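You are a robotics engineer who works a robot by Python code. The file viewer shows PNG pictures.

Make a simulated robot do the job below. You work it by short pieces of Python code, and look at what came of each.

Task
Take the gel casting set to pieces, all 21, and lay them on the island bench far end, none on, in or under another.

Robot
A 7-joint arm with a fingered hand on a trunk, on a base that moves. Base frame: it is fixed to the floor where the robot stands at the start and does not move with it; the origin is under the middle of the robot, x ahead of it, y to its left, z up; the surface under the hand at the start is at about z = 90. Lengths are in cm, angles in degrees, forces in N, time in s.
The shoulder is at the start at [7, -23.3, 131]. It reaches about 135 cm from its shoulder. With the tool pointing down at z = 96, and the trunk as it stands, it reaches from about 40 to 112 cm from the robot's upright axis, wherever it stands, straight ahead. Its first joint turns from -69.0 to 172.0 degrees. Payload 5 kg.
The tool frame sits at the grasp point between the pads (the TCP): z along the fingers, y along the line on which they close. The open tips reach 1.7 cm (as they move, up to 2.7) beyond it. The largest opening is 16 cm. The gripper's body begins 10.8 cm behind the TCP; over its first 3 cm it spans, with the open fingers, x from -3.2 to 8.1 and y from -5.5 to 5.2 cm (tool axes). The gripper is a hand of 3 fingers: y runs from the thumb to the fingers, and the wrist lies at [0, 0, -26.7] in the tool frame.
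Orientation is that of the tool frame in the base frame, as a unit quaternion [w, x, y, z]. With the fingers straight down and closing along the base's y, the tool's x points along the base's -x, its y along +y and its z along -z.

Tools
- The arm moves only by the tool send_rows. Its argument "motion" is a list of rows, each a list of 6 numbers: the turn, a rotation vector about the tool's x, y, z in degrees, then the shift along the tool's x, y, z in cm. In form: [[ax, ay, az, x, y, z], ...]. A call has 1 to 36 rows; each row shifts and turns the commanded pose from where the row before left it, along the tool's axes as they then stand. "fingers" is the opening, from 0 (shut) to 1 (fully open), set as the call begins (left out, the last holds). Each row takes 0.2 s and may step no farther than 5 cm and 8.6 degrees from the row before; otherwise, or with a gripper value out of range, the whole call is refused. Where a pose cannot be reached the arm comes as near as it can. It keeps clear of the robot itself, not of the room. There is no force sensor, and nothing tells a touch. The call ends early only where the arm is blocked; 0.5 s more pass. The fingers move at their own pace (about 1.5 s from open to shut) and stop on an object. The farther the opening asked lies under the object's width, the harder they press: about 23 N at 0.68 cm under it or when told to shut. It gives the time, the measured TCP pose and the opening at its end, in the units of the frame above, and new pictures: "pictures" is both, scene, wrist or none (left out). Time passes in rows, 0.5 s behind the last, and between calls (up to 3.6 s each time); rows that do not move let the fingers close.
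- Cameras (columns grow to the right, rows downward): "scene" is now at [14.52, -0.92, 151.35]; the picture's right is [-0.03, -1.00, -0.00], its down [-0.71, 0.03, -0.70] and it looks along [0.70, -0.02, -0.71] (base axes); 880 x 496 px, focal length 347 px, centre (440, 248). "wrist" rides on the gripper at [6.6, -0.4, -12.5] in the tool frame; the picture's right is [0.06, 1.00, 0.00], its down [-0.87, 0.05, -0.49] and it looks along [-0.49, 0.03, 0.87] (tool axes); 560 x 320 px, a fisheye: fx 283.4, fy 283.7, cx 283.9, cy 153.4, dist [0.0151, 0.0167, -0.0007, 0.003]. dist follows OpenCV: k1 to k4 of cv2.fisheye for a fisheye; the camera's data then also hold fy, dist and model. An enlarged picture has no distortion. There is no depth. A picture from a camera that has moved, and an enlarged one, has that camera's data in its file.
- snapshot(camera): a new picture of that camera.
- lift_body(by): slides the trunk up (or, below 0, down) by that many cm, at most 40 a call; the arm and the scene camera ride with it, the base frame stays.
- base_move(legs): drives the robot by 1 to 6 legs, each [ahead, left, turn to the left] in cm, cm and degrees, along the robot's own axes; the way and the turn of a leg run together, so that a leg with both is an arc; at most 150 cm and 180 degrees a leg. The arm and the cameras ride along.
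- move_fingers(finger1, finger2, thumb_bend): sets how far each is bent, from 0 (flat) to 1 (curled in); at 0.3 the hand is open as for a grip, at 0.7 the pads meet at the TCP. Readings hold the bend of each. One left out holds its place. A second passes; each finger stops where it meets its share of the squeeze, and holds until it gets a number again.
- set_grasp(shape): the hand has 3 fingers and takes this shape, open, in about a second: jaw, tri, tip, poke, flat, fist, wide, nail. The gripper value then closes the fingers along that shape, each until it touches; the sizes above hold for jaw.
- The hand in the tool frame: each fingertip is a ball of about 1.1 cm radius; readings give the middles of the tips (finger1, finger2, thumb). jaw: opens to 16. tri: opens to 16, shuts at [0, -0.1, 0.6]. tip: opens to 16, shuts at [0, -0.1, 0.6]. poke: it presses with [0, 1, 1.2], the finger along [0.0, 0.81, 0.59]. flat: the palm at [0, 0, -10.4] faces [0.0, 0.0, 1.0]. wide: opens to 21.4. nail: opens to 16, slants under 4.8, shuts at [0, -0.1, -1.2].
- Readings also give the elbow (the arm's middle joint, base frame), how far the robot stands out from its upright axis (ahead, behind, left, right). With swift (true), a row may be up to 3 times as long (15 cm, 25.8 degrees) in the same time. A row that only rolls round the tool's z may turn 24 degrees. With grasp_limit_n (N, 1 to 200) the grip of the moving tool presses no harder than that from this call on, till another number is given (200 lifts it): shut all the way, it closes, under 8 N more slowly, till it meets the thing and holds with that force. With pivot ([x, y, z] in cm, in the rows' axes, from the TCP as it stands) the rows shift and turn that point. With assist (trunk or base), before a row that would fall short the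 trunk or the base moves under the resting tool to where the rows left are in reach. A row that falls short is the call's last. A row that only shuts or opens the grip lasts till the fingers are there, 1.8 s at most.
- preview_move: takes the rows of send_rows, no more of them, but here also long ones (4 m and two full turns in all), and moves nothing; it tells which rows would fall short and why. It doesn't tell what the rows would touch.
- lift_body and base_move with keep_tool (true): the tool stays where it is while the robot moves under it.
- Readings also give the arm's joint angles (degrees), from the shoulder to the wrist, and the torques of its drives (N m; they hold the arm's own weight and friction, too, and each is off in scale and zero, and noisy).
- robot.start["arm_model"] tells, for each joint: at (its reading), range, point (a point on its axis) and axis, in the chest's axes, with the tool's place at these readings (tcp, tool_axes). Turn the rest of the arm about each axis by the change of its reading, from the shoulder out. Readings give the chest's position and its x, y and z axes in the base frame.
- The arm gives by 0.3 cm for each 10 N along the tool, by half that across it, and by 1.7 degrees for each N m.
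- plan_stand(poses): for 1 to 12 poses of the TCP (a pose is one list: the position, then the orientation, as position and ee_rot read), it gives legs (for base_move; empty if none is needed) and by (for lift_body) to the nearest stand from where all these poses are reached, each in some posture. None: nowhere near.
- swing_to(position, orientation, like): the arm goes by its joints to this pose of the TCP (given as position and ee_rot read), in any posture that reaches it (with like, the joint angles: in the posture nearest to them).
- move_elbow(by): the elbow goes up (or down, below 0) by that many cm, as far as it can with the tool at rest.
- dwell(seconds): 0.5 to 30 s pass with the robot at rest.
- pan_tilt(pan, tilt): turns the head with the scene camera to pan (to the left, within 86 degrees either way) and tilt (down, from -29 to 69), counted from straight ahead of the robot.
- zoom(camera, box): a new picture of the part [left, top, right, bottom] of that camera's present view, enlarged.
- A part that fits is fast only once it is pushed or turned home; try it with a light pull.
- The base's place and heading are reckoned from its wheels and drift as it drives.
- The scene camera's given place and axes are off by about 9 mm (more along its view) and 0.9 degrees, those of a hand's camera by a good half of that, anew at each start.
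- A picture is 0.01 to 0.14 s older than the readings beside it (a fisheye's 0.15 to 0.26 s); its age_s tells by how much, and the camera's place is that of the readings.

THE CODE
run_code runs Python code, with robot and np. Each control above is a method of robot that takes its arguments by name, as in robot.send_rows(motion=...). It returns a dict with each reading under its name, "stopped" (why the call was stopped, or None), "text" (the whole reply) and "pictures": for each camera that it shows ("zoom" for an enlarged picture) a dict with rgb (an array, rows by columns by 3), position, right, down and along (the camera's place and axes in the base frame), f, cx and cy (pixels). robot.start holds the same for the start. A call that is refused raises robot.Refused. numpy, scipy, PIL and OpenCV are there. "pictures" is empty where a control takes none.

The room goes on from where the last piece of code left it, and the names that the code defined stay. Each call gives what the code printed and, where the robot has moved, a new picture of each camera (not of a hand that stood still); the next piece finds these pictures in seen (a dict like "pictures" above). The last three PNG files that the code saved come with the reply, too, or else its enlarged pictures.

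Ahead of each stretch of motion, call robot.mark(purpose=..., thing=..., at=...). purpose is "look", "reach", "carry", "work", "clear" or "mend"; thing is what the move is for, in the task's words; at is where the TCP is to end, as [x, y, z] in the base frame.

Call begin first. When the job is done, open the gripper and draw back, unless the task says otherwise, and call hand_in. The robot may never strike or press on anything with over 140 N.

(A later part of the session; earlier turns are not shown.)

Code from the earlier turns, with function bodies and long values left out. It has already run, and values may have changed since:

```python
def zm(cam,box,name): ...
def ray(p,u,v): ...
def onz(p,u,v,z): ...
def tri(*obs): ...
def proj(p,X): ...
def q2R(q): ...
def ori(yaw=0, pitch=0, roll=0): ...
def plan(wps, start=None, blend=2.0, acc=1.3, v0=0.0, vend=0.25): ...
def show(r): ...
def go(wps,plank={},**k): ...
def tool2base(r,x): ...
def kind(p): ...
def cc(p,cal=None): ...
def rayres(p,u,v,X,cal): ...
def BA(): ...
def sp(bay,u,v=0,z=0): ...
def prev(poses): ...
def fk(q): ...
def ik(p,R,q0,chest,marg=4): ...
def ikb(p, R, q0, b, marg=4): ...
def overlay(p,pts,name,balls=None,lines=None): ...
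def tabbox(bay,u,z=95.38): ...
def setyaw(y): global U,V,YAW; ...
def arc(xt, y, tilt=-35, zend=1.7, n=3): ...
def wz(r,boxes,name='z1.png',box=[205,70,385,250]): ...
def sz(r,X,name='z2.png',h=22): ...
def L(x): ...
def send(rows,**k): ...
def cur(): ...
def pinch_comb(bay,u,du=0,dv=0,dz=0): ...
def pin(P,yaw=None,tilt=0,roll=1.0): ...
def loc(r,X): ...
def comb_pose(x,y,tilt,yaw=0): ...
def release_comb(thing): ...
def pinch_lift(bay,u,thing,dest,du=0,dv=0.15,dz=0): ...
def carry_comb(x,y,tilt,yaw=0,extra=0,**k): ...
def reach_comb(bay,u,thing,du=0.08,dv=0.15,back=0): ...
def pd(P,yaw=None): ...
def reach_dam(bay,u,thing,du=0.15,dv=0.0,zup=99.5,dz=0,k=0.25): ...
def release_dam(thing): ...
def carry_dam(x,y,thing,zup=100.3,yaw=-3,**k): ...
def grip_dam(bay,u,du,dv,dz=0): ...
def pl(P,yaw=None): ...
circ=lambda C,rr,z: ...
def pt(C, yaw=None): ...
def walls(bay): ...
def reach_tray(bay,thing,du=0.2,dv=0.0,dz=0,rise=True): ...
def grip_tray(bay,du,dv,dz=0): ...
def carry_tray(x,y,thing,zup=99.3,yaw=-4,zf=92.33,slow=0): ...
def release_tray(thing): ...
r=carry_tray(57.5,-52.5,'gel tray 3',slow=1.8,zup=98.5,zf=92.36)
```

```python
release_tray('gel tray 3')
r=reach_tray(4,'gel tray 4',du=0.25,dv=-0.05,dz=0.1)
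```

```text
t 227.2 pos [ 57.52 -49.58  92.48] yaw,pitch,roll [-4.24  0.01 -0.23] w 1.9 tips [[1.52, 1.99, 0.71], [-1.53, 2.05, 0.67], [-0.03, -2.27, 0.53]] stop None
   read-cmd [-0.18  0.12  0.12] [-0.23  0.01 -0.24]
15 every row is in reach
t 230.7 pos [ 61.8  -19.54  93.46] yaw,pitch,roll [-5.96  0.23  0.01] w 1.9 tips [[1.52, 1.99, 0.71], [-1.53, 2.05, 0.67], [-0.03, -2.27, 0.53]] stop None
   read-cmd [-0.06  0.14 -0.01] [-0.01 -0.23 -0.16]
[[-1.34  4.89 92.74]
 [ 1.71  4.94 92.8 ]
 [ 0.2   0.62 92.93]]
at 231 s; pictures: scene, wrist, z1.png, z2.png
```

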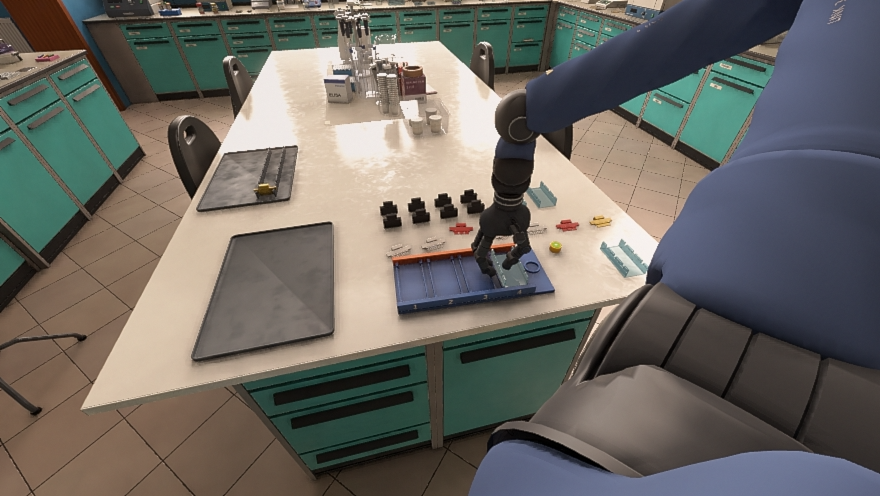

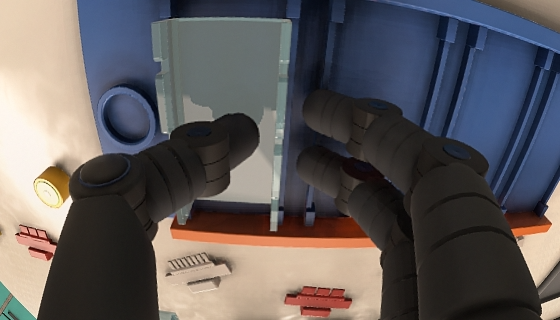

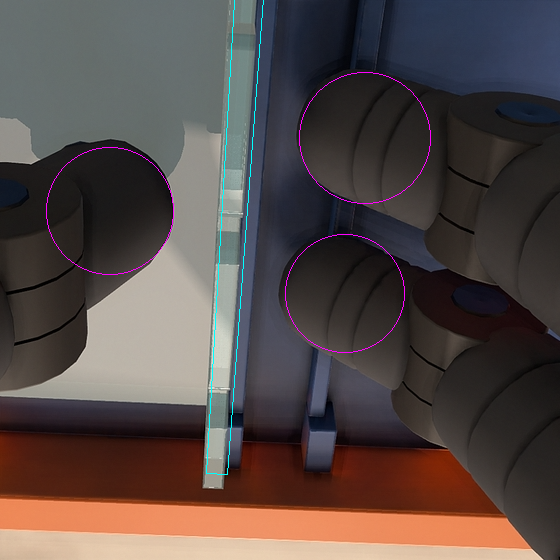

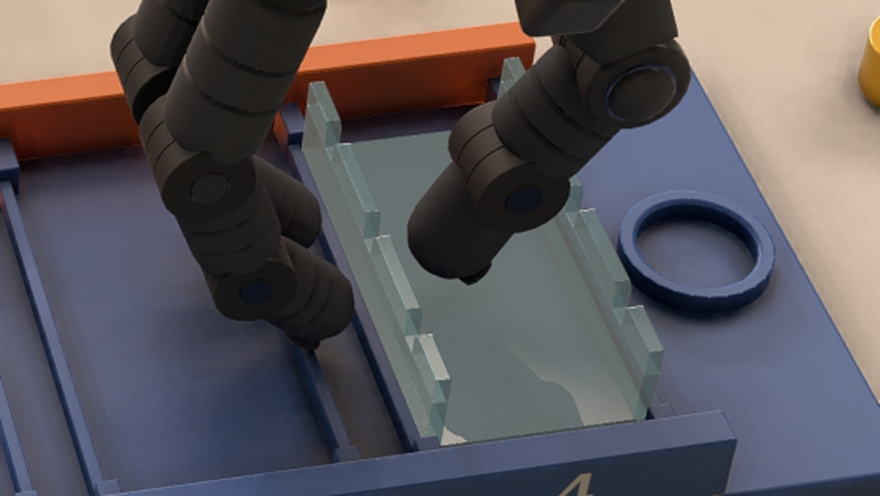

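```python
r=grip_tray(4,0.33,-0.06,0.08)
assert r['width']<0.6
r=carry_tray(56.8,-43.0,'gel tray 4',slow=1.8,zup=98.3,zf=92.36)
```

```text
t 232.2 pos [ 61.9  -19.56  93.49] yaw,pitch,roll [-5.96  0.23  0.01] w 0.01 tips [[1.51, 0.88, 0.69], [-1.48, 0.89, 0.55], [0.01, -1.17, 0.42]] stop None
   read-cmd [-0.04  0.14  0.04] [-0.01 -0.23 -0.16]
[[-1.23  3.77 92.79]
 [ 1.76  3.77 92.95]
 [ 0.27  1.71 93.07]]
15 every row is in reach
t 235.6 pos [ 56.92 -40.17  92.37] yaw,pitch,roll [-4.13  0.   -0.11] w 0.01 tips [[1.51, 0.88, 0.69], [-1.48, 0.89, 0.55], [0.07, -1.16, 0.39]] stop None
   read-cmd [-0.08  0.03  0.01] [-0.11  0.   -0.13]
at 236 s; pictures: scene, wrist, z1.png, z2.png
```

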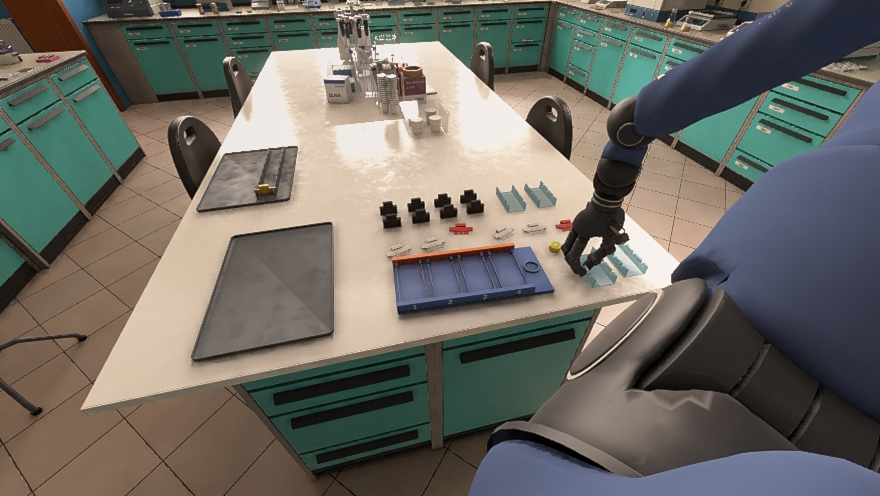

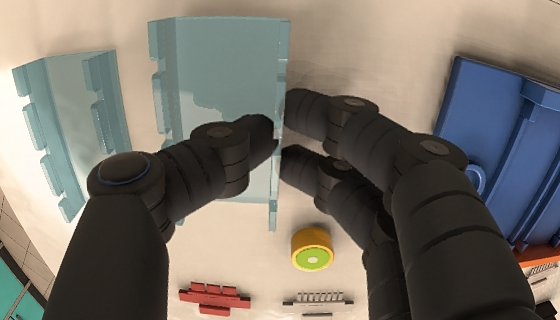

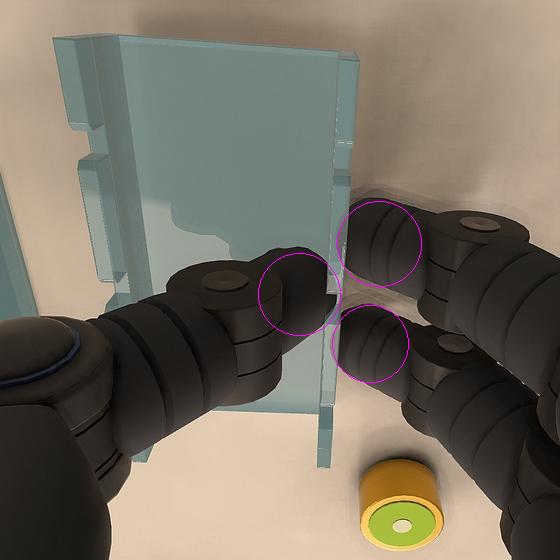

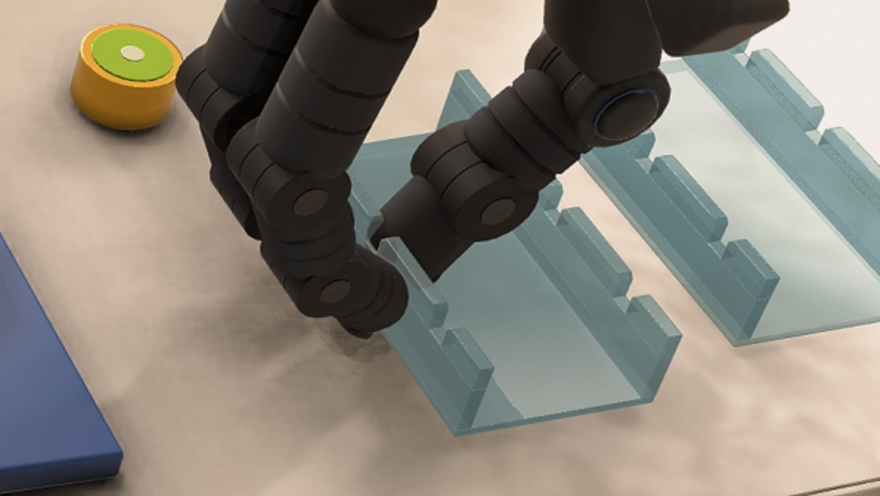

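```python
p0,Rc=cur()
robot.mark(purpose='clear',thing='gel tray 4',at=L(p0+[0,0,22]))
send([[0]*6]*2+plan([(p0+[0,0,6],Rc,2.5)],vend=2.0),fingers=1.9/16)
r=go([(p0+[3,0,22],Rc,3.5)],fingers=1.0,pictures='both')
zm('scene',[380,225,565,325],'z1.png');zm('scene',[370,170,530,265],'z2.png');zm('scene',[490,175,680,300],'z3.png');
```

```text
t 238.1 pos [ 56.71 -40.22  98.39] yaw,pitch,roll [-4.13  0.01 -0.23] w 1.72 tips [[1.46, 2.0, 0.57], [-1.4, 1.98, 0.56], [-0.03, -2.09, 0.5]] stop None
   read-cmd [-0.29 -0.02  0.03] [-0.23  0.01 -0.13]
t 240.0 pos [ 59.99 -40.13 114.44] yaw,pitch,roll [-4.13  0.   -0.11] w 15.97 tips [[1.42, 9.1, 0.62], [-1.56, 9.12, 0.65], [-0.01, -9.25, 0.5]] stop None
   read-cmd [-0.01  0.07  0.08] [-0.11  0.   -0.13]
at 240 s; pictures: scene, wrist, z1.png, z2.png, z3.png
```

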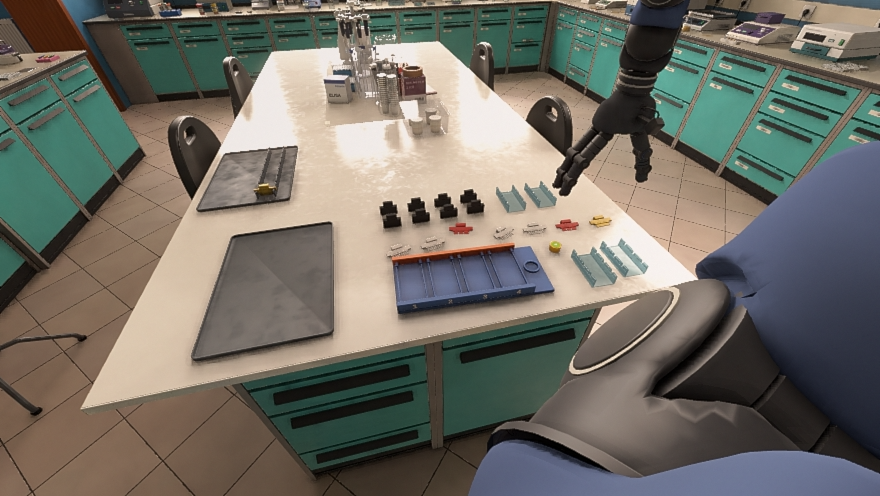

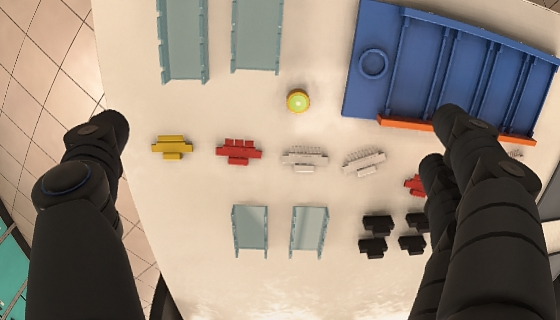

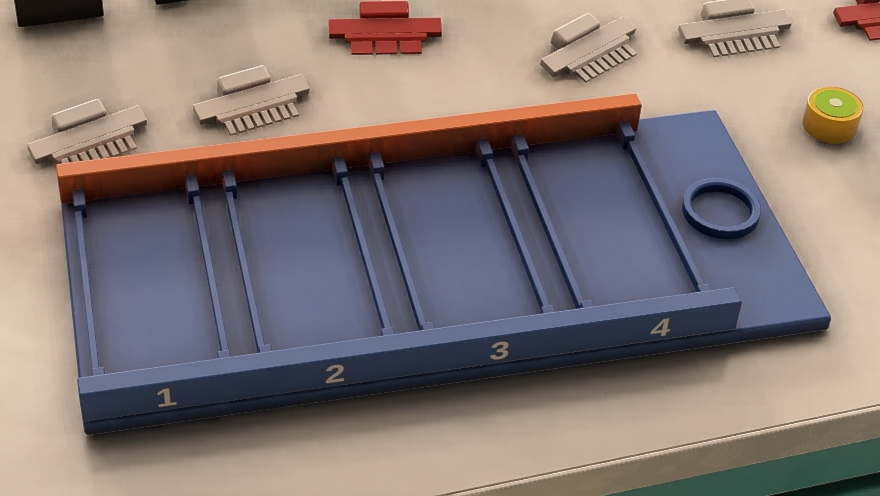

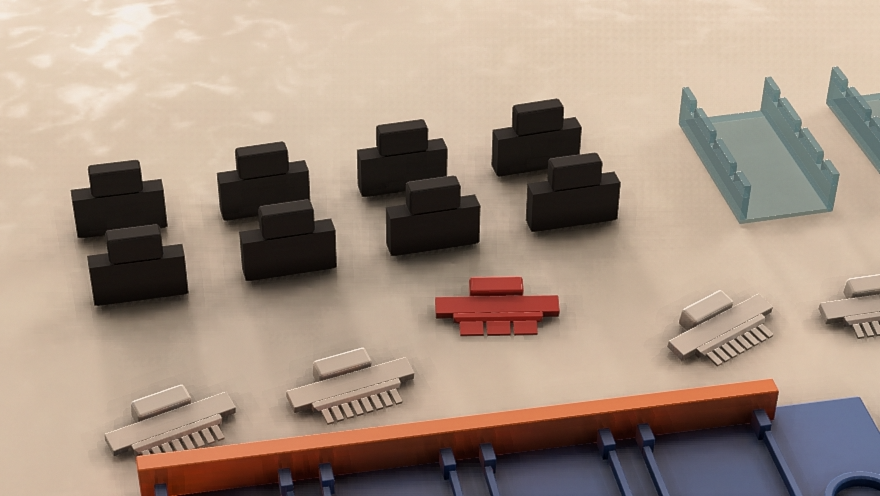

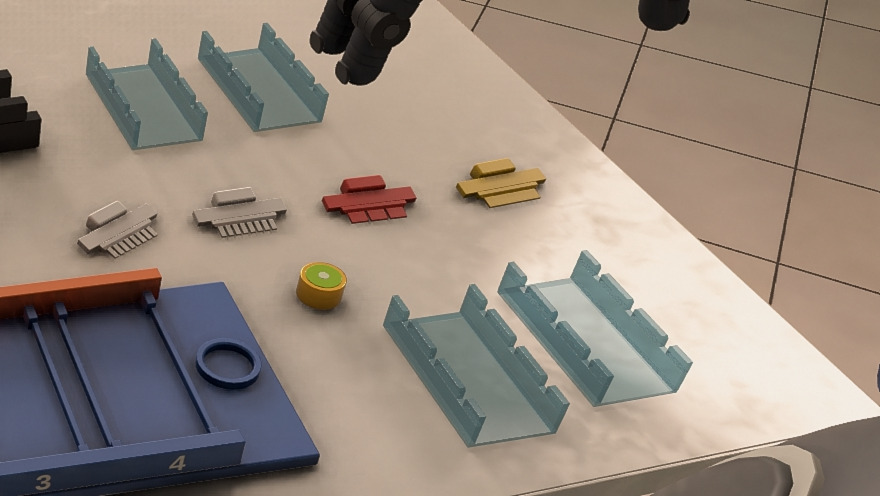

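Request:
hand_in()

```text
Handed in.
```

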